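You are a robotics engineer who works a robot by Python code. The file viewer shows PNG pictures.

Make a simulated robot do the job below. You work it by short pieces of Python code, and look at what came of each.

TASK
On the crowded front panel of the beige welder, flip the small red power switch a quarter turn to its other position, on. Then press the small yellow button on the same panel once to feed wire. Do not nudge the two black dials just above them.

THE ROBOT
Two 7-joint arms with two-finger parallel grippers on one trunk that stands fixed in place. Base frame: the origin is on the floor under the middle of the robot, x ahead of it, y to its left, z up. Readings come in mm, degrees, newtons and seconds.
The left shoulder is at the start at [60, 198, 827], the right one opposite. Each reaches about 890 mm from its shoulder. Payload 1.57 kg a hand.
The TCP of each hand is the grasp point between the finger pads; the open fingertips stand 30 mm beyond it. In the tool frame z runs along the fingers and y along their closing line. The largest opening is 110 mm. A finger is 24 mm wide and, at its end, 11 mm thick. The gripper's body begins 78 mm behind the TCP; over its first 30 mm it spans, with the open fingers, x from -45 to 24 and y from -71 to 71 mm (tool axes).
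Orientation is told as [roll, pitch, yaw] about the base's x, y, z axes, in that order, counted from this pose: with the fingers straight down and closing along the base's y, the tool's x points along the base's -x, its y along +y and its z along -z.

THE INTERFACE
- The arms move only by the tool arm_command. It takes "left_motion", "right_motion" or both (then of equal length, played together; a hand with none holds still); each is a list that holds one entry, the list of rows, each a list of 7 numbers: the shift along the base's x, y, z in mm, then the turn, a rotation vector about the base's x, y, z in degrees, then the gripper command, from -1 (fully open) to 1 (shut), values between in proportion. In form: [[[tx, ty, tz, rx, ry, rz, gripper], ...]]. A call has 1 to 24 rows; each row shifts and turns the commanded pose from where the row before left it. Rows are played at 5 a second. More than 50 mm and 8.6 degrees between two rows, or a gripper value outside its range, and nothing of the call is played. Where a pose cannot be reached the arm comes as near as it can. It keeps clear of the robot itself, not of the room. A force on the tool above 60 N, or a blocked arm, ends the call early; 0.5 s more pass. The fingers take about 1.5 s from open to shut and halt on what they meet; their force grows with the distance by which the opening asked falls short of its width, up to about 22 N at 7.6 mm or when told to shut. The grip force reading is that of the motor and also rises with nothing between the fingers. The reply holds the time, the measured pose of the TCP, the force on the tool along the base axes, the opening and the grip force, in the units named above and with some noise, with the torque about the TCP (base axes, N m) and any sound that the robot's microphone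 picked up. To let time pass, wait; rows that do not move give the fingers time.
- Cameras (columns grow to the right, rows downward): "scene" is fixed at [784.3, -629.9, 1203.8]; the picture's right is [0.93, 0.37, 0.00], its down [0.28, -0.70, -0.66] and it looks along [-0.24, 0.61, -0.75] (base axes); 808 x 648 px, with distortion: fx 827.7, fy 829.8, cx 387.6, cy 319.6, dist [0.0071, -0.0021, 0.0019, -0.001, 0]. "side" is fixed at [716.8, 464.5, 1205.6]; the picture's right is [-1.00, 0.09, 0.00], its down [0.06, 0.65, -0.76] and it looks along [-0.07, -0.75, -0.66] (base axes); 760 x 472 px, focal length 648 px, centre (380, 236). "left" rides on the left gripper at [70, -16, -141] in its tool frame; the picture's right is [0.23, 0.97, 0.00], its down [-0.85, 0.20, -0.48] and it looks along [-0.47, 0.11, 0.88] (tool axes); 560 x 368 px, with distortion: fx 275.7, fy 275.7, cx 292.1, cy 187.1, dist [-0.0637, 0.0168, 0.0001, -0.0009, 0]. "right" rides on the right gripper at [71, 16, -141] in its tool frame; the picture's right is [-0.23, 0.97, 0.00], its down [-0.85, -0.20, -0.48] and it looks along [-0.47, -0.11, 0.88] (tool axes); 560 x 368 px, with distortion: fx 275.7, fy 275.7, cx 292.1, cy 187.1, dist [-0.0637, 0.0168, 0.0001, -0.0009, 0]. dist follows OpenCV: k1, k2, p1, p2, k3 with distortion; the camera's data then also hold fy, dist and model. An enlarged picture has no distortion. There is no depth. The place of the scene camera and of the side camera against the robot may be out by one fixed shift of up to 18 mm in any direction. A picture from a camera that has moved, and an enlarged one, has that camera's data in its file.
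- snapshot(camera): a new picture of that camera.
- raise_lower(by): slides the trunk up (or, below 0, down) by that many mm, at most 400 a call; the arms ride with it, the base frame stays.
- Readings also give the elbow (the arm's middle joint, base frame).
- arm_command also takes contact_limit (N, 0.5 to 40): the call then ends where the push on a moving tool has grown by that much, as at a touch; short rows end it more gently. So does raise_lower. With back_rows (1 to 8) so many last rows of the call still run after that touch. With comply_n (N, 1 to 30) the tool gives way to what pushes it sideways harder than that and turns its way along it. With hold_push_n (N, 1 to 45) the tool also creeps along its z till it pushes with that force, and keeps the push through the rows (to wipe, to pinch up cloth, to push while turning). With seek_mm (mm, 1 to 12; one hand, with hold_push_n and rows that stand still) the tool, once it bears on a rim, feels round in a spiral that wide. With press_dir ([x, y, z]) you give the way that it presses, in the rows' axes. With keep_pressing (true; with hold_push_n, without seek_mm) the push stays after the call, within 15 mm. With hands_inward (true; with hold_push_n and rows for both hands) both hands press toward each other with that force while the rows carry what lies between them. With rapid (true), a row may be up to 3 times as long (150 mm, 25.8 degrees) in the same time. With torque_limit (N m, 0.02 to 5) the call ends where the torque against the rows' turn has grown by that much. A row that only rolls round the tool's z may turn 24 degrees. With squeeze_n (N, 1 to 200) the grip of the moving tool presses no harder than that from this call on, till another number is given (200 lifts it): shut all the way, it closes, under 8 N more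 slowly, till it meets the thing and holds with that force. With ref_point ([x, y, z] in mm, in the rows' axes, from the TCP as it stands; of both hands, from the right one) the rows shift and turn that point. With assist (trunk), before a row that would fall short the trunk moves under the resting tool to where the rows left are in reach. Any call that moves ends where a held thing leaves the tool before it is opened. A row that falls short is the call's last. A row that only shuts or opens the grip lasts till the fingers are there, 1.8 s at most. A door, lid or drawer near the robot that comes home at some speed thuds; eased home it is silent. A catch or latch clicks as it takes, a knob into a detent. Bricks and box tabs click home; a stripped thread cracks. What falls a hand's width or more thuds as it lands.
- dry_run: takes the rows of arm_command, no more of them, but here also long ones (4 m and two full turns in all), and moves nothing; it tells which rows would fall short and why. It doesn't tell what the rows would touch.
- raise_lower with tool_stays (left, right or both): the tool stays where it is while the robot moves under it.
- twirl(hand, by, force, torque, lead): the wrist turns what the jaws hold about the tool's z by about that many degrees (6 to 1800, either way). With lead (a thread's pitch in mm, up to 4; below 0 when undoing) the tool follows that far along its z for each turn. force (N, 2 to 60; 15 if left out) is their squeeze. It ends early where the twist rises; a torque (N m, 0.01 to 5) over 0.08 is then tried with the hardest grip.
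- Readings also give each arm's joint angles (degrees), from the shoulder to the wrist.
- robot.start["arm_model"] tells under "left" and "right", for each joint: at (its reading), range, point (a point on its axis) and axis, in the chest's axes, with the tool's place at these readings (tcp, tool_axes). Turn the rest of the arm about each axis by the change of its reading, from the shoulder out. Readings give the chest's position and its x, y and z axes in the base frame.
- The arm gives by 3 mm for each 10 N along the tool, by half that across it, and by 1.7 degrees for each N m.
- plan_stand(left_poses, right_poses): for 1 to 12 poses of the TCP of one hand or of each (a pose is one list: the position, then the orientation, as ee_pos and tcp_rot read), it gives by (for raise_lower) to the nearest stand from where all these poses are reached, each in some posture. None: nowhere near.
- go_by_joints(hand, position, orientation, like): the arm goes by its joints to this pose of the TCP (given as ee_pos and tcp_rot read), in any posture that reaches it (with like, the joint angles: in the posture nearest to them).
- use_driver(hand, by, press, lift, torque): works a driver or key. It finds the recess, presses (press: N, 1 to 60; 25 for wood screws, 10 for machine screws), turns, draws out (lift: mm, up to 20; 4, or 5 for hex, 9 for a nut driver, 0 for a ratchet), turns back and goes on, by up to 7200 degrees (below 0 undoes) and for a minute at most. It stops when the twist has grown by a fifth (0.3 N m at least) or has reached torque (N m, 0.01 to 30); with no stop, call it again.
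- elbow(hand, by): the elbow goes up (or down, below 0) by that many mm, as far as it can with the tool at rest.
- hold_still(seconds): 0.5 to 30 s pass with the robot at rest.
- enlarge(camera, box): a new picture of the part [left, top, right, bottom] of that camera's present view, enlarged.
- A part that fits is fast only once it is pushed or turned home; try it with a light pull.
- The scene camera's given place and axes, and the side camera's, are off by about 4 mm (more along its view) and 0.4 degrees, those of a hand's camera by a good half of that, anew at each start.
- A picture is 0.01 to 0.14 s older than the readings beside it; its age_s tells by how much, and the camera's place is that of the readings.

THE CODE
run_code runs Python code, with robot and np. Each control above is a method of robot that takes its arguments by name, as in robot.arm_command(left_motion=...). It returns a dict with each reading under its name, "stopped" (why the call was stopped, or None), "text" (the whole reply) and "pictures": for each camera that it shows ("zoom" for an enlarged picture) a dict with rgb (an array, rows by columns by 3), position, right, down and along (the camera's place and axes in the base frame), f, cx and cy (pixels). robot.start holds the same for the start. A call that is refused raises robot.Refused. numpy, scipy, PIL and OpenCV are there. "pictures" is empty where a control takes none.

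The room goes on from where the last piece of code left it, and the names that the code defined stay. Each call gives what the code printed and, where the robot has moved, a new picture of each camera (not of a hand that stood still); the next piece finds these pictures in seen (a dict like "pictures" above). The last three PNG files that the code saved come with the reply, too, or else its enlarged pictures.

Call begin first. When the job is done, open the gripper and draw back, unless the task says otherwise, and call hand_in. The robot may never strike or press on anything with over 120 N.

Request:
begin()

```text
The code runs in /workdir/runs/start0.
time: 0.0
left_ee_pos: [561.7, 147.5, 702.7]
left_tcp_rot: [0.0, 0.1, 0.0]
left_ft_force: [0.1, -0.2, 0.5]
left_moment: [0.01, -0.03, 0.04]
left_width: 109.8
left_grasp_force: 0.1
left_joint angles: [-17.9, 34.4, -10.8, 86.9, -15.4, 63.1, 16.2]
left_elbow: [255.5, 224.3, 1067.1]
right_ee_pos: [387.3, -323.5, 741.8]
right_tcp_rot: [0.1, 0.2, -0.1]
right_ft_force: [0.3, -0.5, -0.1]
right_moment: [0.0, 0.05, 0.0]
right_width: 109.9
right_grasp_force: 0.2
right_joint angles: [10.5, -3.7, -0.4, 120.3, -22.6, 61.4, -0.3]
right_elbow: [74.2, -307.1, 1117.7]
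trunk travel left (down, up): [-275.0, 315.0]
chest position: [1.7, -0.2, 827.7]
chest axes: [[1.0, -0.0002, -0.0015], [0.0002, 1.0, 0.0005], [0.0015, -0.0005, 1.0]]
at 0 s; pictures: scene, right, left, side
```

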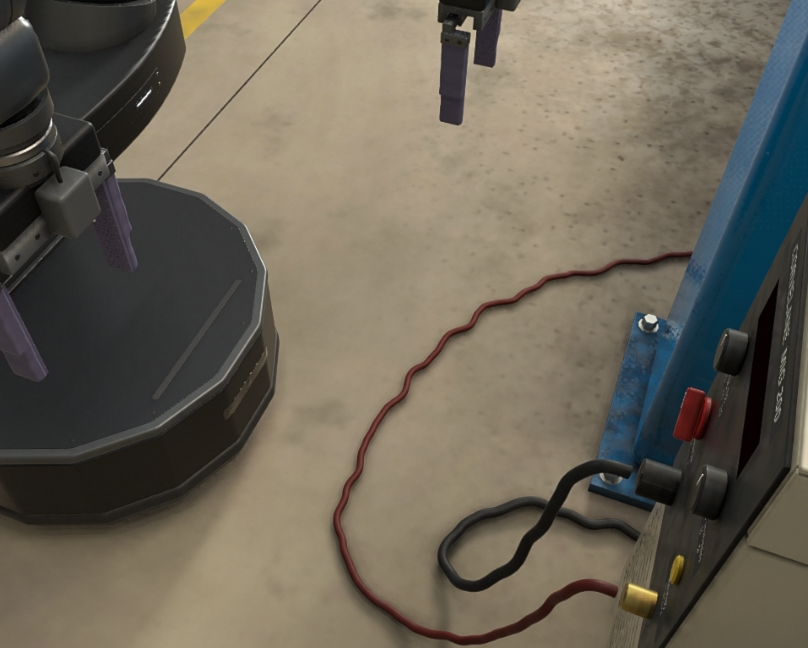

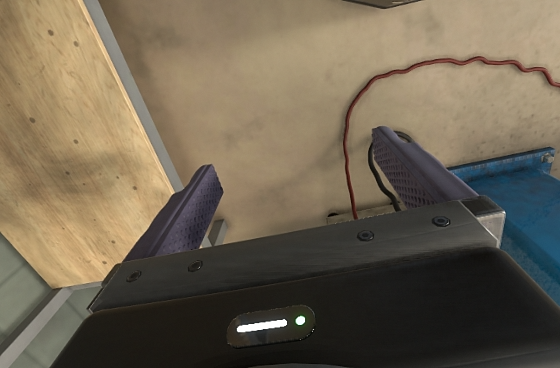

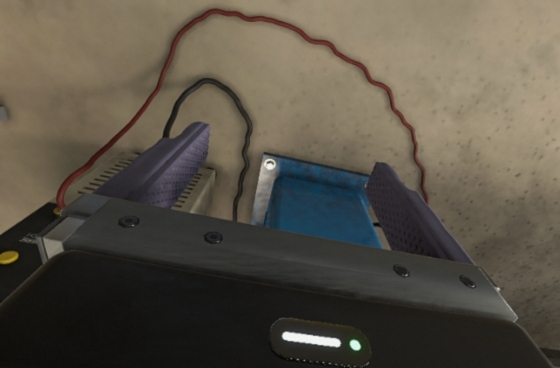

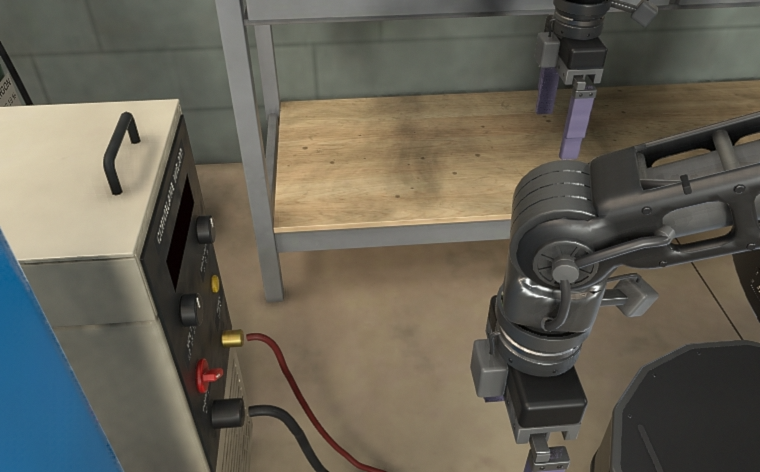

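```python
from PIL import Image
for k,p in robot.start["pictures"].items():
    print(k,{a:b for a,b in p.items() if a!='rgb'})
print(robot.start["arm_model"])
a=robot.enlarge(camera="scene",box=[600,300,808,648])
b=robot.enlarge(camera="side",box=[130,180,290,450])
za=a["pictures"]["zoom"];zb=b["pictures"]["zoom"]
for z in (za,zb): print({a:b for a,b in z.items() if a!='rgb'}, z['rgb'].shape)
```

```text
scene {'position': array([ 784.3, -629.9, 1203.8]), 'right': array([0.9299, 0.3679, 0.    ]), 'down': array([ 0.2768, -0.6995, -0.6588]), 'along': array([-0.2424,  0.6126, -0.7523]), 'f': 827.7, 'cx': 387.6, 'cy': 319.6, 'fy': 829.8, 'dist': array([ 0.0071, -0.0021,  0.0019, -0.001 ,  0.    ]), 'model': 'radial', 'age_s': 0.034}
right {'position': array([ 316.7, -307. ,  883.8]), 'right': array([ 2.270e-01,  9.739e-01, -9.000e-04]), 'down': array([ 0.8553, -0.1989,  0.4784]), 'along': array([ 0.4658, -0.1094, -0.8781]), 'f': 275.7, 'cx': 292.1, 'cy': 187.1, 'fy': 275.7, 'dist': array([-0.0637,  0.0168,  0.0001, -0.0009,  0.    ]), 'model': 'radial', 'age_s': 0.039}
left {'position': array([489.9, 131.9, 842. ]), 'right': array([-2.274e-01,  9.738e-01,  7.000e-04]), 'down': array([0.855 , 0.1993, 0.4788]), 'along': array([ 0.4661,  0.1094, -0.878 ]), 'f': 275.7, 'cx': 292.1, 'cy': 187.1, 'fy': 275.7, 'dist': array([-0.0637,  0.0168,  0.0001, -0.0009,  0.    ]), 'model': 'radial', 'age_s': 0.014}
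side {'position': array([ 716.8,  464.5, 1205.6]), 'right': array([-0.9961,  0.0877,  0.    ]), 'down': array([ 0.0574,  0.6526, -0.7555]), 'along': array([-0.0662, -0.7526, -0.6551]), 'f': 648.4, 'cx': 380.0, 'cy': 236.0, 'age_s': 0.038}
{'left': {'at': [-17.89, 34.41, -10.81, 86.89, -15.43, 63.14, 16.24], 'range': [[-129.0, 129.0], [-84.0, 118.0], [-147.0, 147.0], [2.0, 147.0], [-164.0, 164.0], [-81.0, 81.0], [-172.0, 172.0]], 'point': [[59.0, 143.8, -150.3], [58.7, 198.8, 0.2], [108.3, 209.9, 77.4], [253.9, 226.6, 239.6], [363.5, 204.6, 222.5], [558.9, 147.7, 120.0], [559.0, 147.7, 50.0]], 'axis': [[-0.0014, 0.3433, 0.9392], [0.3077, 0.8938, -0.3263], [-0.5366, -0.1202, -0.8353], [0.1549, 0.959, -0.2375], [-0.8575, 0.2499, 0.4498], [0.2798, 0.9601, 0.0001], [-0.0021, 0.0005, 1.0]], 'slides': [False, False, False, False, False, False, False], 'tcp': [559.4, 147.6, -123.0], 'tool_axes': [[-1.0, 0.0002, -0.0021], [0.0002, 1.0, -0.0005], [0.0021, -0.0005, -1.0]]}, 'right': {'at': [10.48, -3.7, -0.42, 120.31, -22.58, 61.38, -0.32], 'range': [[-129.0, 129.0], [-84.0, 118.0], [-147.0, 147.0], [2.0, 147.0], [-164.0, 164.0], [-81.0, 81.0], [-172.0, 172.0]], 'point': [[59.0, -143.2, -150.2], [58.7, -198.0, 0.4], [52.7, -228.6, 87.4], [74.1, -307.1, 290.3], [184.1, -321.6, 268.4], [384.3, -322.8, 159.7], [384.4, -322.8, 89.7]], 'axis': [[0.0014, 0.3425, -0.9395], [0.1813, 0.9239, 0.337], [-0.0649, -0.3307, 0.9415], [0.1885, 0.9224, 0.337], [0.8788, -0.0052, -0.4772], [0.0057, 1.0, -0.0004], [0.0021, -0.0004, -1.0]], 'slides': [False, False, False, False, False, False, False], 'tcp': [384.8, -322.9, -83.3], 'tool_axes': [[-1.0, 0.0001, -0.0021], [0.0001, 1.0, -0.0004], [0.0021, -0.0004, -1.0]]}}
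{'position': array([ 784.3, -629.9, 1203.8]), 'right': array([0.9299, 0.3679, 0.    ]), 'down': array([ 0.2768, -0.6995, -0.6588]), 'along': array([-0.2424,  0.6126, -0.7523]), 'f': 1547.8, 'cx': 12.7, 'cy': 37.2, 'age_s': 0.034} (648, 808, 3)
{'position': array([ 716.8,  464.5, 1205.6]), 'right': array([-0.9961,  0.0877,  0.    ]), 'down': array([ 0.0574,  0.6526, -0.7555]), 'along': array([-0.0662, -0.7526, -0.6551]), 'f': 1133.5, 'cx': 664.3, 'cy': 97.9, 'age_s': 0.038} (472, 760, 3)
at 0 s; pictures: 002_zoom.png, 003_zoom.png
```

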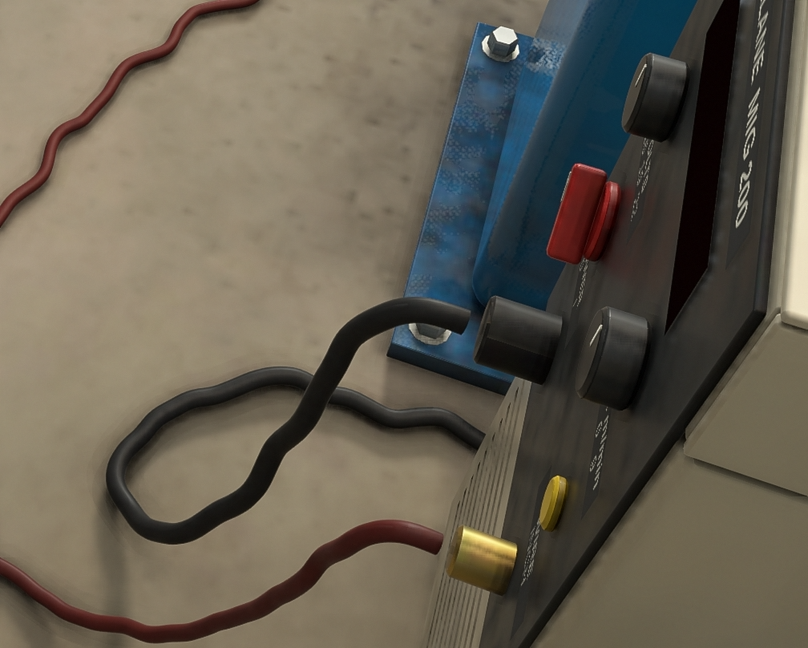

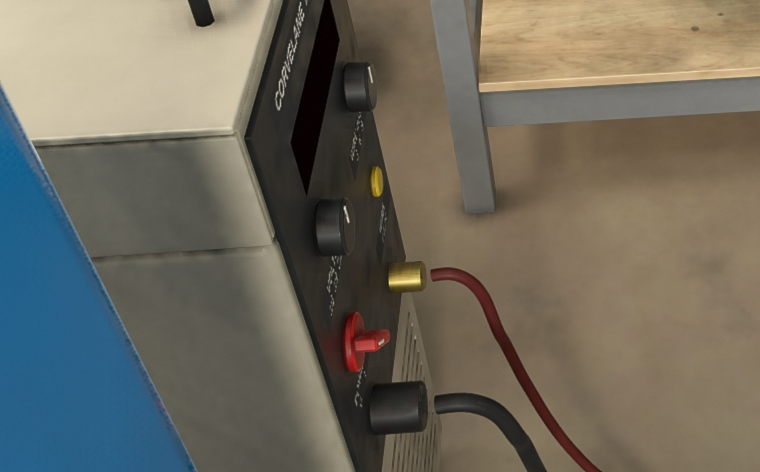

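```python
import cv2
def ray(p,u,v):
    if 'dist' in p and p.get('dist') is not None:
        K=np.array([[p['f'],0,p['cx']],[0,p.get('fy',p['f']),p['cy']],[0,0,1.]])
        x,y=cv2.undistortPoints(np.array([[[u,v]]],float),K,np.array(p['dist'],float))[0,0]
    else:
        x=(u-p['cx'])/p['f'];y=(v-p['cy'])/p['f']
    d=np.array(p['right'])*x+np.array(p['down'])*y+np.array(p['along'])
    return np.array(p['position'],float),d/np.linalg.norm(d)
def tri(*obs):
    A=np.zeros((3,3));b=np.zeros(3);R=[]
    for p,u,v in obs:
        o,d=ray(p,u,v);M=np.eye(3)-np.outer(d,d);A+=M;b+=M@o;R.append((o,M))
    X=np.linalg.solve(A,b)
    return X.round(1),[round(float(np.linalg.norm(M@(X-o))),1) for o,M in R]
def proj(p,X):
    d=np.array(X,float)-p['position'];c=np.array([d@p['right'],d@p['down'],d@p['along']])
    if 'dist' in p:
        K=np.array([[p['f'],0,p['cx']],[0,p.get('fy',p['f']),p['cy']],[0,0,1.]])
        return cv2.projectPoints(c[None],np.zeros(3),np.zeros(3),K,np.array(p['dist'],float))[0][0,0]
    return np.array([p['cx']+p['f']*c[0]/c[2],p['cy']+p['f']*c[1]/c[2]])
for n,(u1,v1,u2,v2) in dict(redbase=(603,220,355,342),redtip=(560,210,385,338),yel=(552,503,378,181),dialL=(638,95,349,226),dialR=(597,357,371,87),brass=(455,553,423,276),blk=(482,333,424,405),toptopR=(780,315,0,0)).items():
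    print(n,tri((za,u1,v1),(zb,u2,v2)))
S=robot.start['pictures']
print(tri((S['scene'],797,468),(S['side'],181,100)))
```

```text
redbase (array([902.9, -73.4, 514.2]), [1.8, 1.8])
redtip (array([880.7, -75.2, 514.1]), [1.5, 1.5])
yel (array([ 903. , -244.6,  512.7]), [1.2, 1.2])
dialL (array([888.7, -85. , 627.3]), [2.1, 2.1])
dialR (array([ 890. , -235.5,  625.8]), [2.2, 2.2])
brass (array([ 878.7, -230.1,  401.9]), [1.0, 1.0])
blk (array([867.8, -91. , 402.1]), [0.9, 0.9])
toptopR (array([1025.3, -206.7,  719.3]), [91.1, 91.1])
(array([ 910.4, -309.2,  786.8]), [1.6, 1.6])
at 0 s; pictures: none, as the robot has not moved
```

```python
from scipy.spatial.transform import Rotation as Rot
R0=np.diag([-1.,1,-1])
def Rof(rpy): return Rot.from_euler('xyz',rpy,degrees=True).as_matrix()@R0
def rpy_of(R):
    import warnings
    with warnings.catch_warnings():
        warnings.simplefilter('ignore')
        return Rot.from_matrix(R@R0.T).as_euler('xyz',degrees=True).round(2).tolist()
def Rx(a): return Rot.from_euler('x',a,degrees=True).as_matrix()
def Ry(a): return Rot.from_euler('y',a,degrees=True).as_matrix()
def Rz(a): return Rot.from_euler('z',a,degrees=True).as_matrix()
RH=Ry(-90)@R0
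poses=[[885,-73,514]+rpy_of(Rx(a)@RH) for a in (-90,0,90)]+[[875,-245,513]+rpy_of(RH)]
print(poses)
print(robot.plan_stand(right_poses=poses)['text'])
poses=[[885,-73,514]+rpy_of(Rx(a)@RH) for a in (90,180,-90)]
print(robot.plan_stand(right_poses=poses)['text'])
for (u,v) in [(648,325),(609,480),(590,490),(640,312)]:
    o,d=ray(S['scene'],u,v); print((o+d*(10-o[2])/d[2]).round())
for (u,v) in [(277,350),(268,270),(200,440)]:
    o,d=ray(S['scene'],u,v); print([(o+d*(z-o[2])/d[2]).round() for z in (200,300)])
print(tri((S['scene'],608,477),(S['left'],270,164)))
```

```text
[[885, -73, 514, -90.0, 0.0, 90.0], [885, -73, 514, 0.0, -90.0, 0.0], [885, -73, 514, 90.0, 0.0, -90.0], [875, -245, 513, 0.0, -90.0, 0.0]]
by: -200.0
by: -200.0
[866. 513.  10.]
[865. 152.  10.]
[840. 122.  10.]
[846. 540.  10.]
[array([323.,  66., 200.]), array([369.,  -4., 300.])]
[array([231., 217., 200.]), array([286., 132., 300.])]
[array([ 296., -123.,  200.]), array([ 344., -173.,  300.])]
(array([859.7, 146. ,  24.1]), [2.3, 2.3])
at 0 s; pictures: scene, side
```

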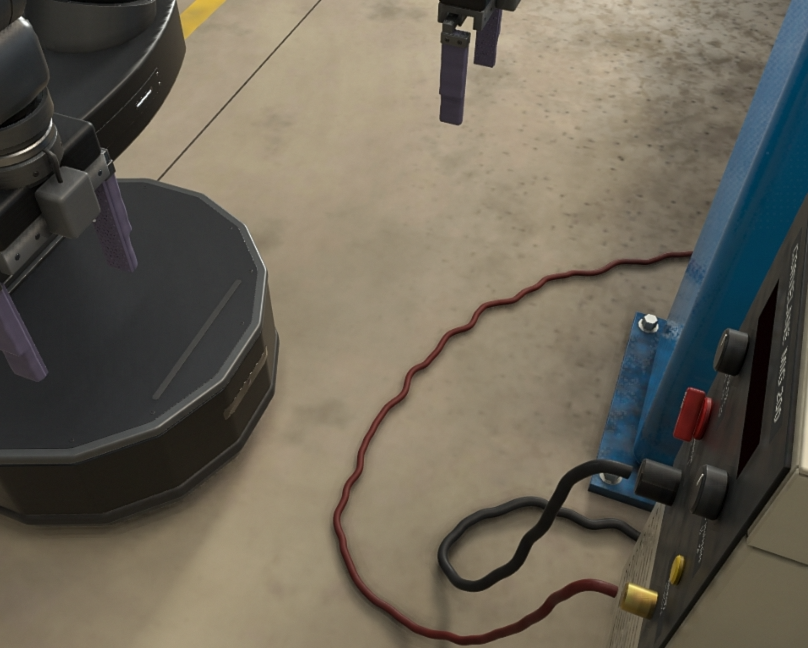

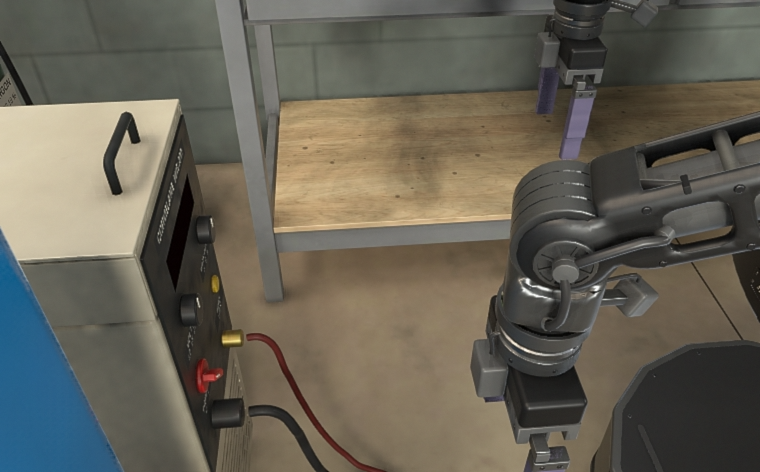

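```python
st={}
def upd(r):
    for h in ('left','right'):
        if h+'_ee_pos' in r:
            st[h]=(np.array(r[h+'_ee_pos'],float),Rof(r[h+'_tcp_rot']))
    return r
upd(robot.start)
grip={'left':-1,'right':-1}
def rows_to(h,P,R=None,g=None,step=35,astep=7,n=None):
    p0,Rc=st[h]
    if R is None: R=Rc
    if g is None: g=grip[h]
    d=np.array(P,float)-p0; rv=Rot.from_matrix(R@Rc.T).as_rotvec(degrees=True)
    if n is None: n=max(1,int(np.ceil(np.linalg.norm(d)/step)),int(np.ceil(np.linalg.norm(rv)/astep)))
    return [list(d/n)+list(rv/n)+[g] for _ in range(n)]
def show(r,h='right'):
    print('stopped',r.get('stopped'),{k.replace(h+'_',''):v for k,v in r.items() if k.startswith(h)}, 't',r.get('time'))
def go(h,P,R=None,g=None,step=35,astep=7,**kw):
    rows=rows_to(h,P,R,g,step,astep)
    if g is not None: grip[h]=g
    for i in range(0,len(rows),24):
        r=upd(robot.arm_command(**{h+'_motion':[rows[i:i+24]]},**kw))
        if r['stopped']: break
    print(r['text']); return r
r=go('left',[480,290,740])
r=upd(robot.raise_lower(by=-200)); print(r['text'])
print(robot.dry_run(right_motion=[rows_to('right',[720,-160,560],RH)])['text'])
```

```text
time: 2.2
left_ee_pos: [480.4, 289.3, 740.7]
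left_tcp_rot: [0.0, 0.1, 0.0]
left_ft_force: [-0.5, -0.2, 0.2]
left_moment: [0.03, 0.0, -0.01]
left_width: 109.8
left_grasp_force: 0.2
left_joint angles: [-9.3, 13.3, -15.7, 103.0, -18.4, 63.3, 2.3]
left_elbow: [166.4, 292.5, 1102.6]
right_ee_pos: [387.6, -323.3, 742.1]
right_tcp_rot: [0.1, 0.2, -0.1]
right_ft_force: [0.8, 0.9, 0.2]
right_moment: [-0.02, -0.05, 0.04]
right_width: 109.9
right_grasp_force: 0.0
right_joint angles: [10.5, -3.5, -0.4, 120.1, -22.5, 61.5, -0.3]
right_elbow: [76.2, -307.7, 1116.8]
left joints allow a turn about the tool's z of: [180.0, -220.0]
trunk travel left (down, up): [-275.0, 315.0]
chest position: [1.4, 0.1, 827.7]
chest axes: [[1.0, 0.0001, -0.0012], [0.0, 1.0, 0.0001], [0.0012, -0.0001, 1.0]]
time: 5.2
left_ee_pos: [479.3, 290.8, 539.7]
left_tcp_rot: [0.0, 0.1, 0.0]
left_ft_force: [0.4, 0.3, 0.0]
left_moment: [0.01, 0.05, -0.04]
left_width: 109.8
left_grasp_force: 0.0
left_joint angles: [-9.2, 13.3, -15.6, 103.2, -18.5, 63.1, 2.3]
left_elbow: [164.1, 292.1, 904.4]
right_ee_pos: [386.0, -323.4, 543.4]
right_tcp_rot: [0.1, 0.2, -0.1]
right_ft_force: [0.2, 0.1, 0.5]
right_moment: [0.0, 0.01, 0.01]
right_width: 109.9
right_grasp_force: 0.0
right_joint angles: [11.6, -3.5, 0.5, 120.2, -22.5, 61.3, -0.5]
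right_elbow: [79.3, -307.4, 917.9]
trunk travel left (down, up): [-75.0, 515.0]
chest position: [1.4, -0.1, 628.5]
chest axes: [[1.0, 0.0, -0.0013], [0.0, 1.0, 0.0001], [0.0013, -0.0001, 1.0]]
every row is in reach
at 5 s; pictures: scene, right, left, side
```

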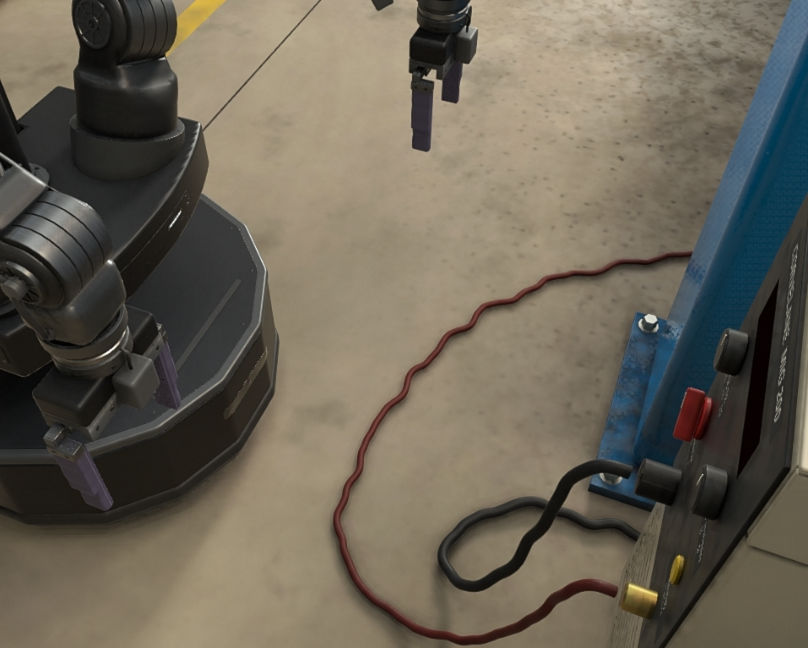

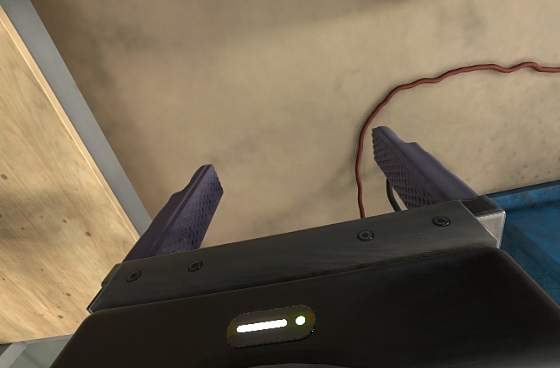

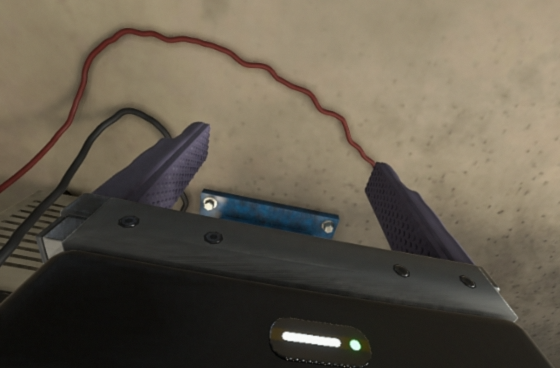

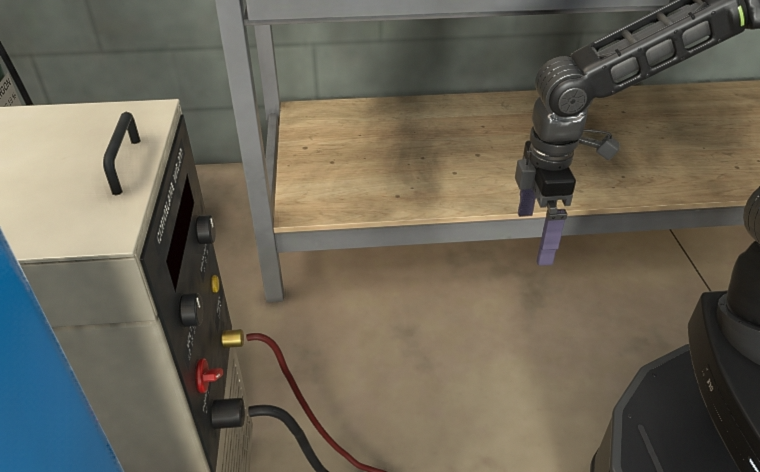

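```python
r=go('right',[740,-160,550],RH)
v1=robot.snapshot(camera='right')['pictures']['right']
z1=robot.enlarge(camera='right',box=[170,10,450,200])['pictures']['zoom']
```

```text
time: 10.0
left_ee_pos: [479.7, 290.5, 540.2]
left_tcp_rot: [0.0, 0.1, 0.0]
left_ft_force: [-0.3, 0.3, 0.1]
left_moment: [0.01, 0.0, -0.02]
left_width: 109.8
left_grasp_force: 0.0
left_joint angles: [-9.3, 13.1, -15.6, 103.2, -18.5, 63.3, 2.3]
left_elbow: [165.4, 293.0, 904.7]
right_ee_pos: [742.2, -159.8, 548.7]
right_tcp_rot: [-103.9, -89.6, 103.8]
right_ft_force: [0.0, 0.0, 0.2]
right_moment: [0.0, -0.03, 0.02]
right_width: 109.9
right_grasp_force: 0.1
right_joint angles: [-51.8, 76.8, -66.4, 106.0, 13.3, -54.6, 37.1]
right_elbow: [272.7, -12.2, 753.6]
right joints allow a turn about the tool's z of: [300.0, -260.0]
trunk travel left (down, up): [-75.0, 515.0]
chest position: [0.9, 1.0, 625.7]
chest axes: [[1.0, 0.0, -0.0019], [0.0, 1.0, -0.0008], [0.0019, 0.0008, 1.0]]
at 10 s; pictures: scene, right, side, 013_zoom.png
```

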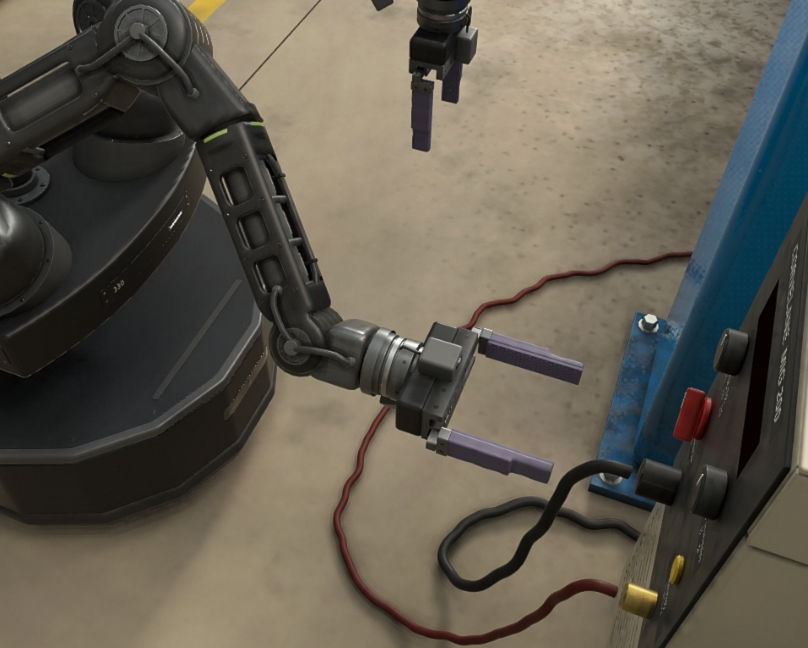

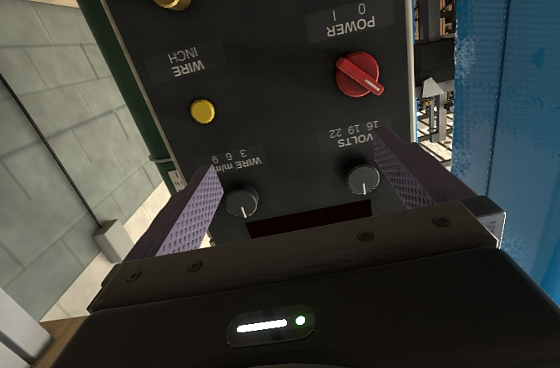

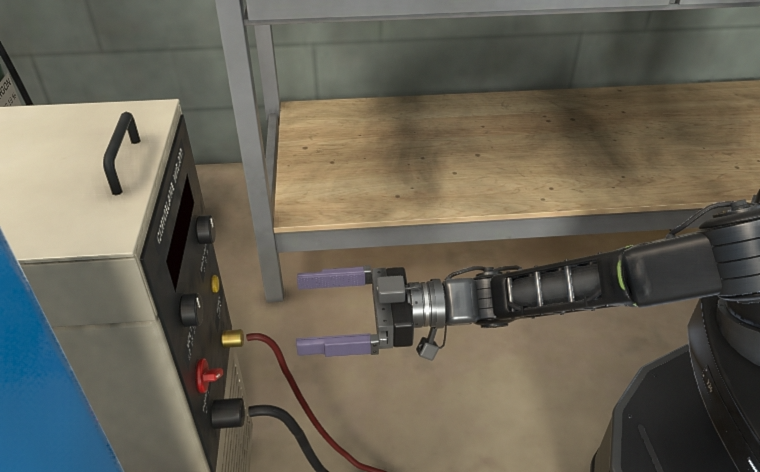

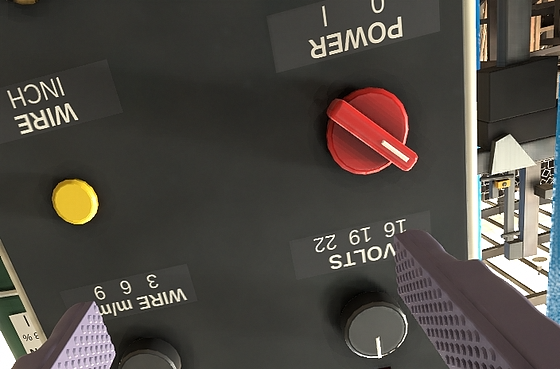

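```python
def zoom_at(X,half=45,cam='right'):
    v=robot.snapshot(camera=cam)['pictures'][cam]
    u,w=proj(v,X); H,W=v['rgb'].shape[:2]
    hw=half*W/H
    box=[int(max(0,u-hw)),int(max(0,w-half)),int(min(W,u+hw)),int(min(H,w+half))]
    return robot.enlarge(camera=cam,box=box)['pictures']['zoom']
SW=np.array([890,-73,514.]);YB=np.array([900,-245,513.])
zs1=zoom_at(SW,32); zy1=zoom_at(YB,32)
zd0=robot.enlarge(camera='right',box=[200,140,400,240])['pictures']['zoom']
r=go('right',[790,-73,514],Rx(-45)@RH)
zs2=zoom_at(SW,40)
Image.fromarray(zs1['rgb']).save('zs1.png');Image.fromarray(zy1['rgb']).save('zy1.png');Image.fromarray(zs2['rgb']).save('zs2.png')
```

```text
time: 12.4
left_ee_pos: [479.8, 290.6, 540.0]
left_tcp_rot: [0.0, 0.1, 0.0]
left_ft_force: [-0.4, 0.5, 0.7]
left_moment: [-0.02, 0.0, 0.01]
left_width: 109.8
left_grasp_force: 0.1
left_joint angles: [-9.2, 13.2, -15.6, 103.3, -18.5, 63.1, 2.3]
left_elbow: [161.7, 293.4, 905.4]
right_ee_pos: [788.7, -72.4, 513.4]
right_tcp_rot: [-90.1, -45.1, 90.2]
right_ft_force: [-0.3, 0.3, 0.6]
right_moment: [-0.02, -0.01, -0.02]
right_width: 109.9
right_grasp_force: 0.1
right_joint angles: [-56.4, 101.6, -77.5, 87.9, 29.5, -36.2, 3.3]
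right_elbow: [256.6, 43.9, 641.2]
right joints allow a turn about the tool's z of: [330.0, -200.0]
trunk travel left (down, up): [-75.0, 515.0]
chest position: [2.1, 0.5, 627.5]
chest axes: [[1.0, 0.0, -0.0019], [0.0, 1.0, -0.001], [0.0019, 0.001, 1.0]]
at 12 s; pictures: scene, right, side, zs1.png, zy1.png, zs2.png
```

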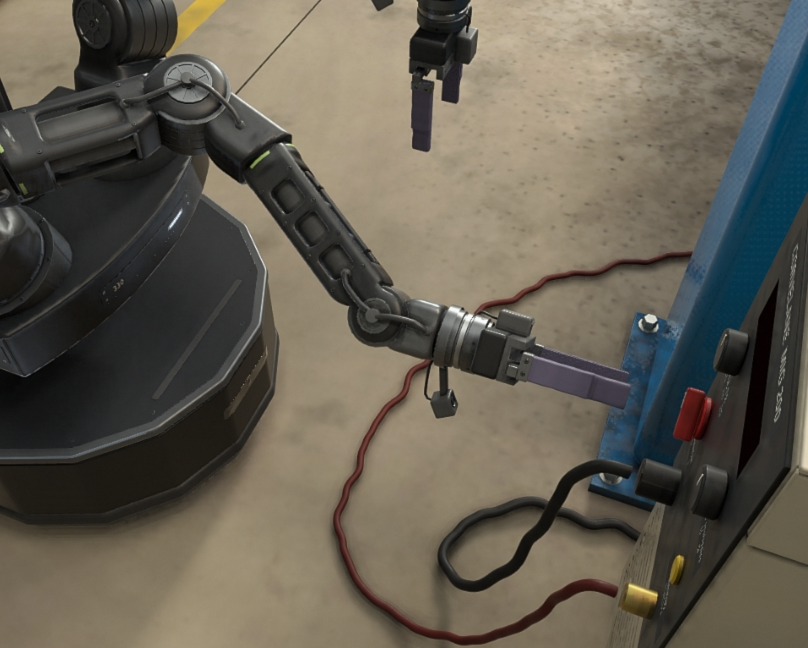

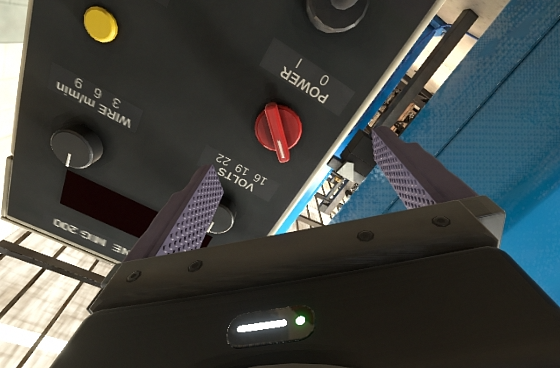

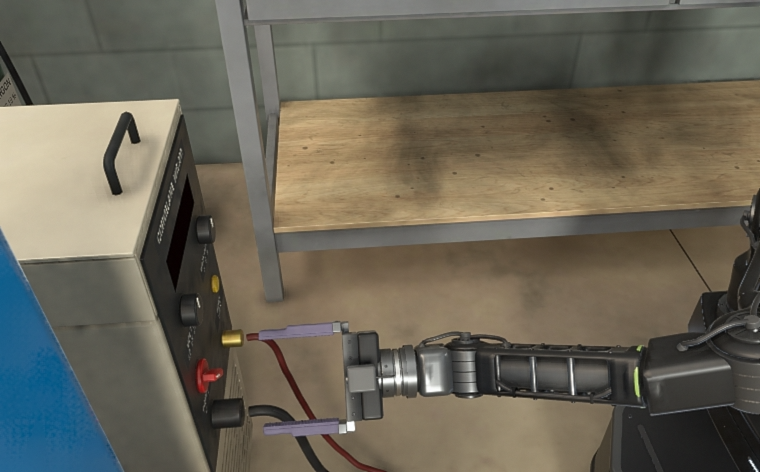

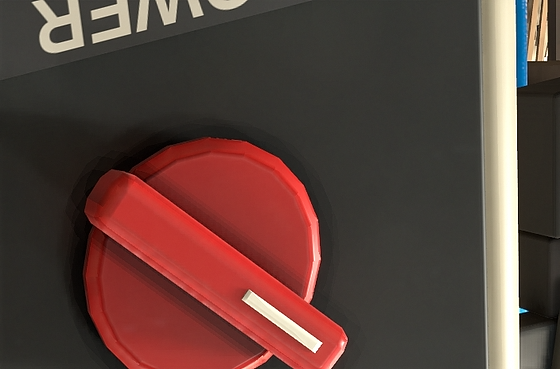

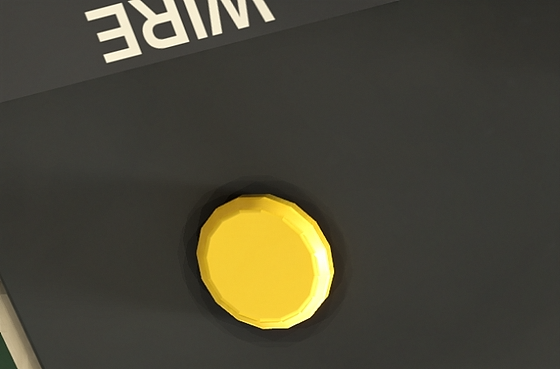

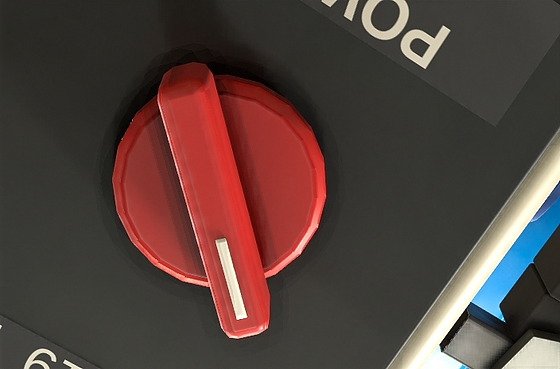

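```python
v2=seen['right']
print('mark in',tri((zs1,247,296),(zs2,221,240)))
print('mark out',tri((zs1,319,347),(zs2,241,318)))
print('base',tri((zs1,203,256),(zs2,219,179)))
zy2=robot.enlarge(camera='right',box=[55,0,146,60])['pictures']['zoom']
r=go('right',[790,-50,530],Rx(45)@RH)
zs3=zoom_at([890,-75,525],40)
Image.fromarray(zy2['rgb']).save('zy2.png');Image.fromarray(zs3['rgb']).save('zs3.png')
```

```text
mark in (array([902. , -76.8, 532.7]), [0.6, 0.6])
mark out (array([898.1, -65. , 544.2]), [0.7, 0.7])
base (array([915.8, -81.9, 525.6]), [0.2, 0.2])
time: 15.3
left_ee_pos: [479.8, 290.5, 540.1]
left_tcp_rot: [0.0, 0.1, 0.0]
left_ft_force: [-1.1, -0.4, -0.8]
left_moment: [0.03, 0.0, 0.0]
left_width: 109.8
left_grasp_force: 0.1
left_joint angles: [-9.3, 13.0, -15.6, 103.1, -18.5, 63.4, 2.3]
left_elbow: [164.0, 293.3, 900.3]
right_ee_pos: [788.5, -50.2, 531.6]
right_tcp_rot: [89.8, -44.9, -90.1]
right_ft_force: [0.2, 0.4, -0.3]
right_moment: [-0.02, 0.01, -0.03]
right_width: 109.9
right_grasp_force: 0.1
right_joint angles: [-45.9, 73.9, -47.8, 87.2, 28.4, -46.1, 53.7]
right_elbow: [287.8, -34.2, 754.1]
right joints allow a turn about the tool's z of: [240.0, -290.0]
trunk travel left (down, up): [-75.0, 515.0]
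chest position: [1.1, 0.6, 625.9]
chest axes: [[1.0, 0.0, -0.002], [0.0, 1.0, -0.0008], [0.002, 0.0008, 1.0]]
at 15 s; pictures: scene, right, side, zy2.png, zs3.png
```

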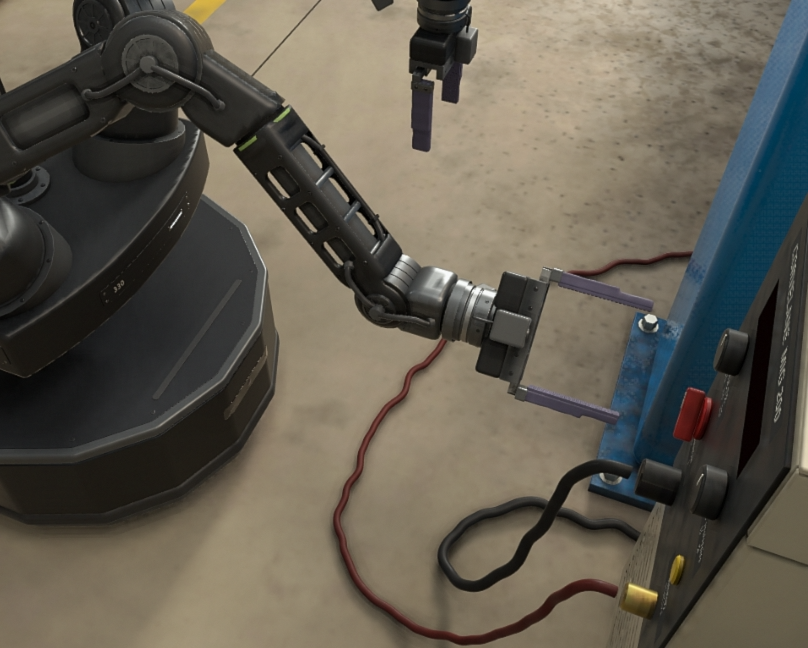

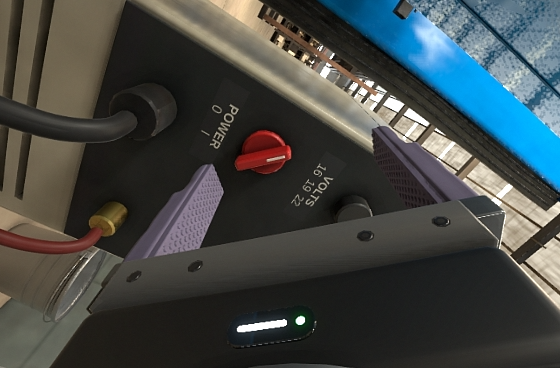

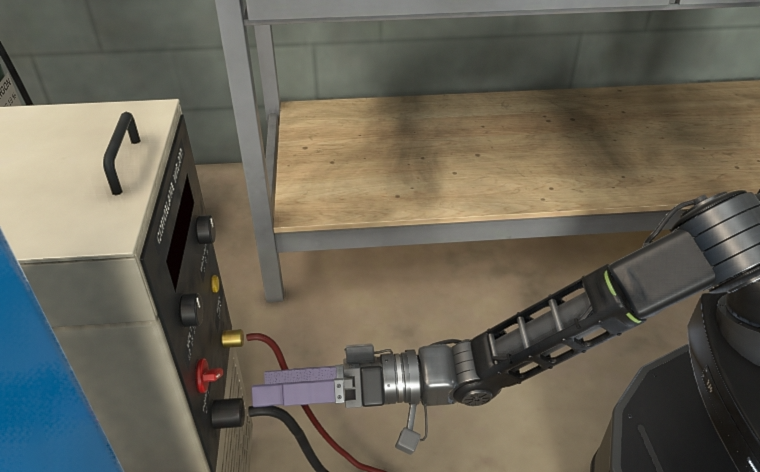

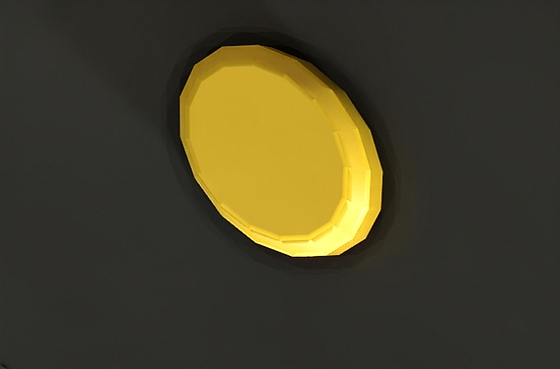

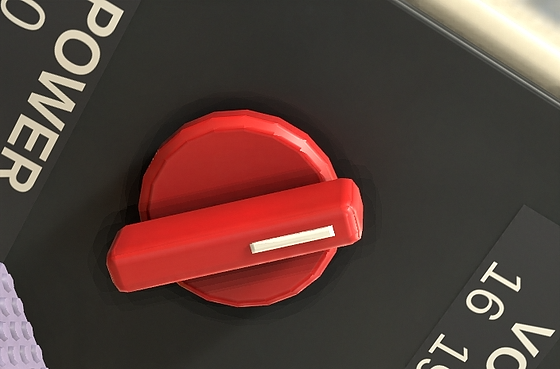

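```python
print('mark in',tri((zs1,247,296),(zs2,221,240),(zs3,252,248)), tri((zs2,221,240),(zs3,252,248)))
print('mark out',tri((zs1,319,347),(zs2,241,318),(zs3,333,232)), tri((zs2,241,318),(zs3,333,232)))
print('base',tri((zs1,203,256),(zs2,219,179),(zs3,240,208)))
print('yel',tri((zy1,260,265),(zy2,266,152)))
def rect(p,x,yc,zc,half=40,s=6):
    n=int(2*half*s); ys=yc+half-(np.arange(n)+.5)/s; zs=zc+half-(np.arange(n)+.5)/s
    Y,Z=np.meshgrid(ys,zs); D=np.stack([np.full_like(Y,x),Y,Z],-1)-p['position']
    a=D@p['along'];xn=D@p['right']/a;yn=D@p['down']/a
    if 'dist' in p:
        k1,k2,p1,p2,k3=p['dist'];r2=xn**2+yn**2;k=1+k1*r2+k2*r2*r2
        xn,yn=xn*k+2*p1*xn*yn+p2*(r2+2*xn*xn),yn*k+p1*(r2+2*yn*yn)+2*p2*xn*yn
    im=cv2.remap(np.ascontiguousarray(p['rgb']),(p['cx']+p['f']*xn).astype('f4'),(p['cy']+p.get('fy',p['f'])*yn).astype('f4'),cv2.INTER_LINEAR)
    for t in range(-int(half//10)*10,int(half)+1,10):
        c=(0,255,0) if t==0 else (0,110,110);q=int(n/2+t*s)
        cv2.line(im,(q,0),(q,n),c,1);cv2.line(im,(0,q),(n,q),c,1)
    return im
a=np.vstack([np.hstack([rect(z,x,-81,526,half=35,s=6) for z in (zs1,zs2,zs3)]) for x in (893,913)])
Image.fromarray(a).save('rect.png')
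Image.fromarray(rect(v1,918,-160,540,half=150,s=3)).save('rect2.png')
```

```text
mark in (array([873. , -82.2, 524.8]), [2.8, 2.2, 1.4]) (array([869.2, -80.9, 522.7]), [0.2, 0.2])
mark out (array([872.7, -71. , 536.1]), [2.6, 2.0, 1.2]) (array([869.2, -69.9, 534.1]), [0.3, 0.3])
base (array([895.4, -85.1, 520.8]), [1.9, 1.4, 0.9])
yel (array([ 917.2, -261.8,  527.4]), [0.1, 0.1])
at 15 s; pictures: rect.png, rect2.png
```

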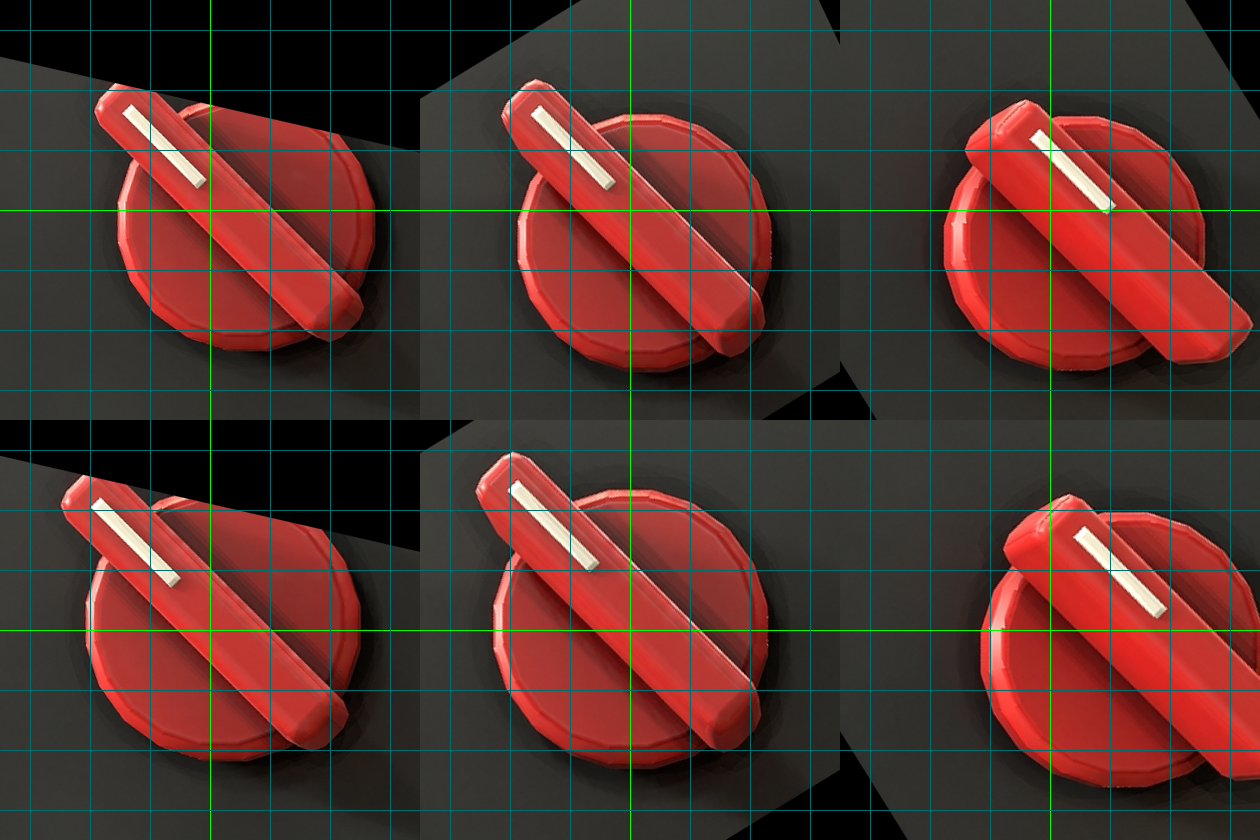

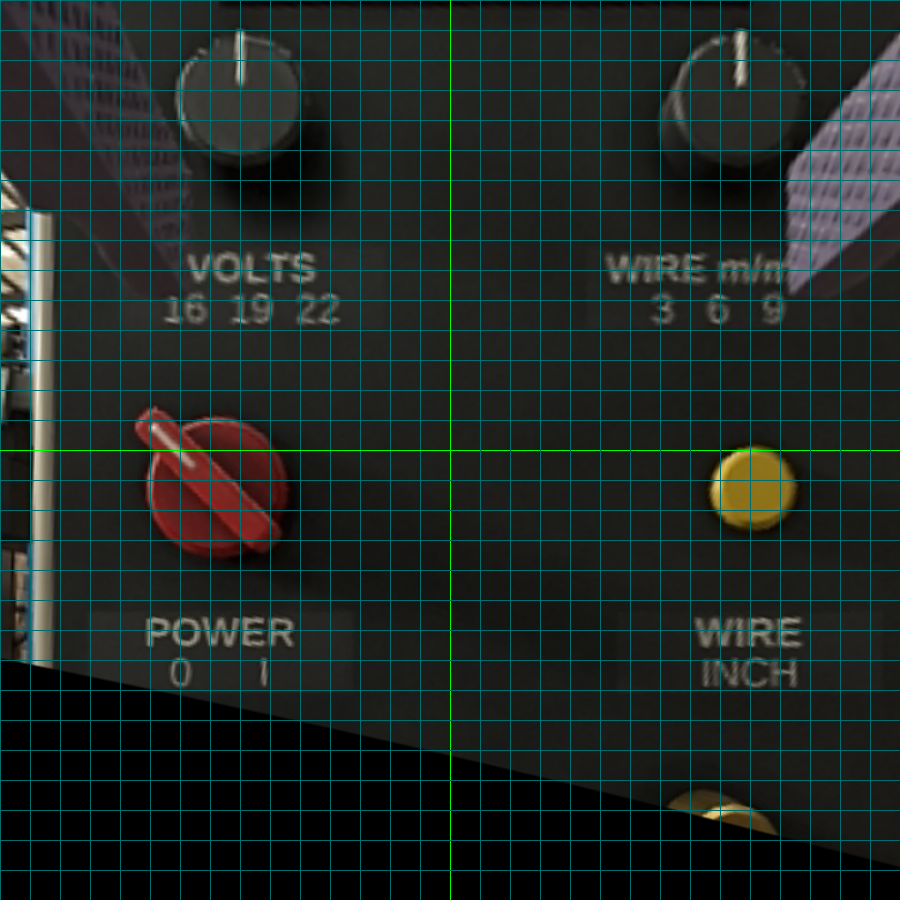

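```python
def mark_px(z):
    im=z['rgb'].astype(int)
    red=((im[...,0]>90)&(im[...,0]>1.8*im[...,1])&(im[...,0]>1.8*im[...,2])).astype('u1')
    n,l,s,c=cv2.connectedComponentsWithStats(red); k=1+np.argmax(s[1:,4])
    hull=cv2.convexHull(np.argwhere(l==k)[:,::-1].astype('i4')); m=np.zeros_like(red); cv2.fillConvexPoly(m,hull,1)
    w=((im.min(-1)>130)&(m>0)).astype('u1')
    n,l,s,c=cv2.connectedComponentsWithStats(w); k=1+np.argmax(s[1:,4])
    return c[k],s[k,4]
views=[]
def take():
    r=upd(robot.hold_still(seconds=0.7))
    v=robot.snapshot(camera='right')['pictures']['right']
    z=zoom_at([885,-80,527],36)
    views.append(dict(P=st['right'][0],R=st['right'][1],v=v,z=z,m=mark_px(z)))
    print(st['right'][0],z['position'],views[-1]['m'])
import io,contextlib
def qgo(*a,**k):
    with contextlib.redirect_stdout(io.StringIO()): r=go(*a,**k)
    if r['stopped']: print('STOP',r['text'])
    return r
take()
for P,a in [([800,-84,522],45),([800,-84,522],0),([800,-84,590],0),([780,-150,550],0),([780,-20,550],0),([800,-84,522],-45),([790,-84,522],-90),([790,-84,522],-135)]:
    r=qgo('right',P,Rx(a)@RH)
    if r['stopped']: break
    take()
print(r['text'])
Image.fromarray(np.vstack([np.hstack([cv2.resize(v['z']['rgb'],(420,276)) for v in views[i:i+3]]) for i in (0,3,6)])).save('views.png')
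```

```text
[788.7 -50.3 531.8] [648.5  11.6 492.9] (array([298.98379838, 209.42214221]), np.int32(1111))
[800.1 -83.8 521. ] [658.8 -23.9 481.2] (array([303.07170694, 207.98129384]), np.int32(1283))
[801.7 -85.9 522.6] [659.7 -67.9 452.6] (array([313.45928854, 228.93596838]), np.int32(1265))
[798.1 -83.5 590.7] [656.5 -67.7 519.1] (array([320.06335923, 233.94202032]), np.int32(1673))
[ 780.4 -150.2  548.7] [ 639.1 -134.5  477.2] (array([311.20647773, 231.39838057]), np.int32(1235))
[780.7 -18.2 550.9] [638.3  -2.4 479.3] (array([305.7104149 , 226.55800169]), np.int32(1181))
[799.9 -84.2 521.1] [ 657.  -120.9  461.8] (array([305.05438596, 246.69912281]), np.int32(1140))
[789.5 -84.5 522.7] [ 649.4 -155.9  505.1] (array([285.01846722, 238.6398892 ]), np.int32(1083))
[790.3 -84.  520.5] [ 649.6 -145.   558.7] (array([269.67934313, 234.50734659]), np.int32(1157))
time: 32.4
left_ee_pos: [479.7, 290.8, 539.9]
left_tcp_rot: [0.0, 0.1, 0.0]
left_ft_force: [0.0, 0.4, 0.2]
left_moment: [-0.06, 0.04, -0.01]
left_width: 109.8
left_grasp_force: 0.0
left_joint angles: [-9.4, 13.1, -15.8, 103.2, -18.5, 63.2, 2.3]
left_elbow: [164.6, 289.8, 901.7]
right_ee_pos: [790.4, -84.1, 520.5]
right_tcp_rot: [-89.9, 45.0, 89.8]
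right_ft_force: [0.1, -0.3, 0.6]
right_moment: [-0.02, 0.04, 0.03]
right_width: 109.9
right_grasp_force: 0.2
right_joint angles: [-56.6, 104.2, -81.7, 88.7, 26.5, -35.1, -79.8]
right_elbow: [253.2, 44.7, 628.8]
right joints allow a turn about the tool's z of: [360.0, -110.0]
trunk travel left (down, up): [-75.0, 515.0]
chest position: [1.2, 0.8, 627.0]
chest axes: [[1.0, 0.0, -0.002], [0.0, 1.0, -0.001], [0.002, 0.001, 1.0]]
at 33 s; pictures: scene, right, side, views.png
```

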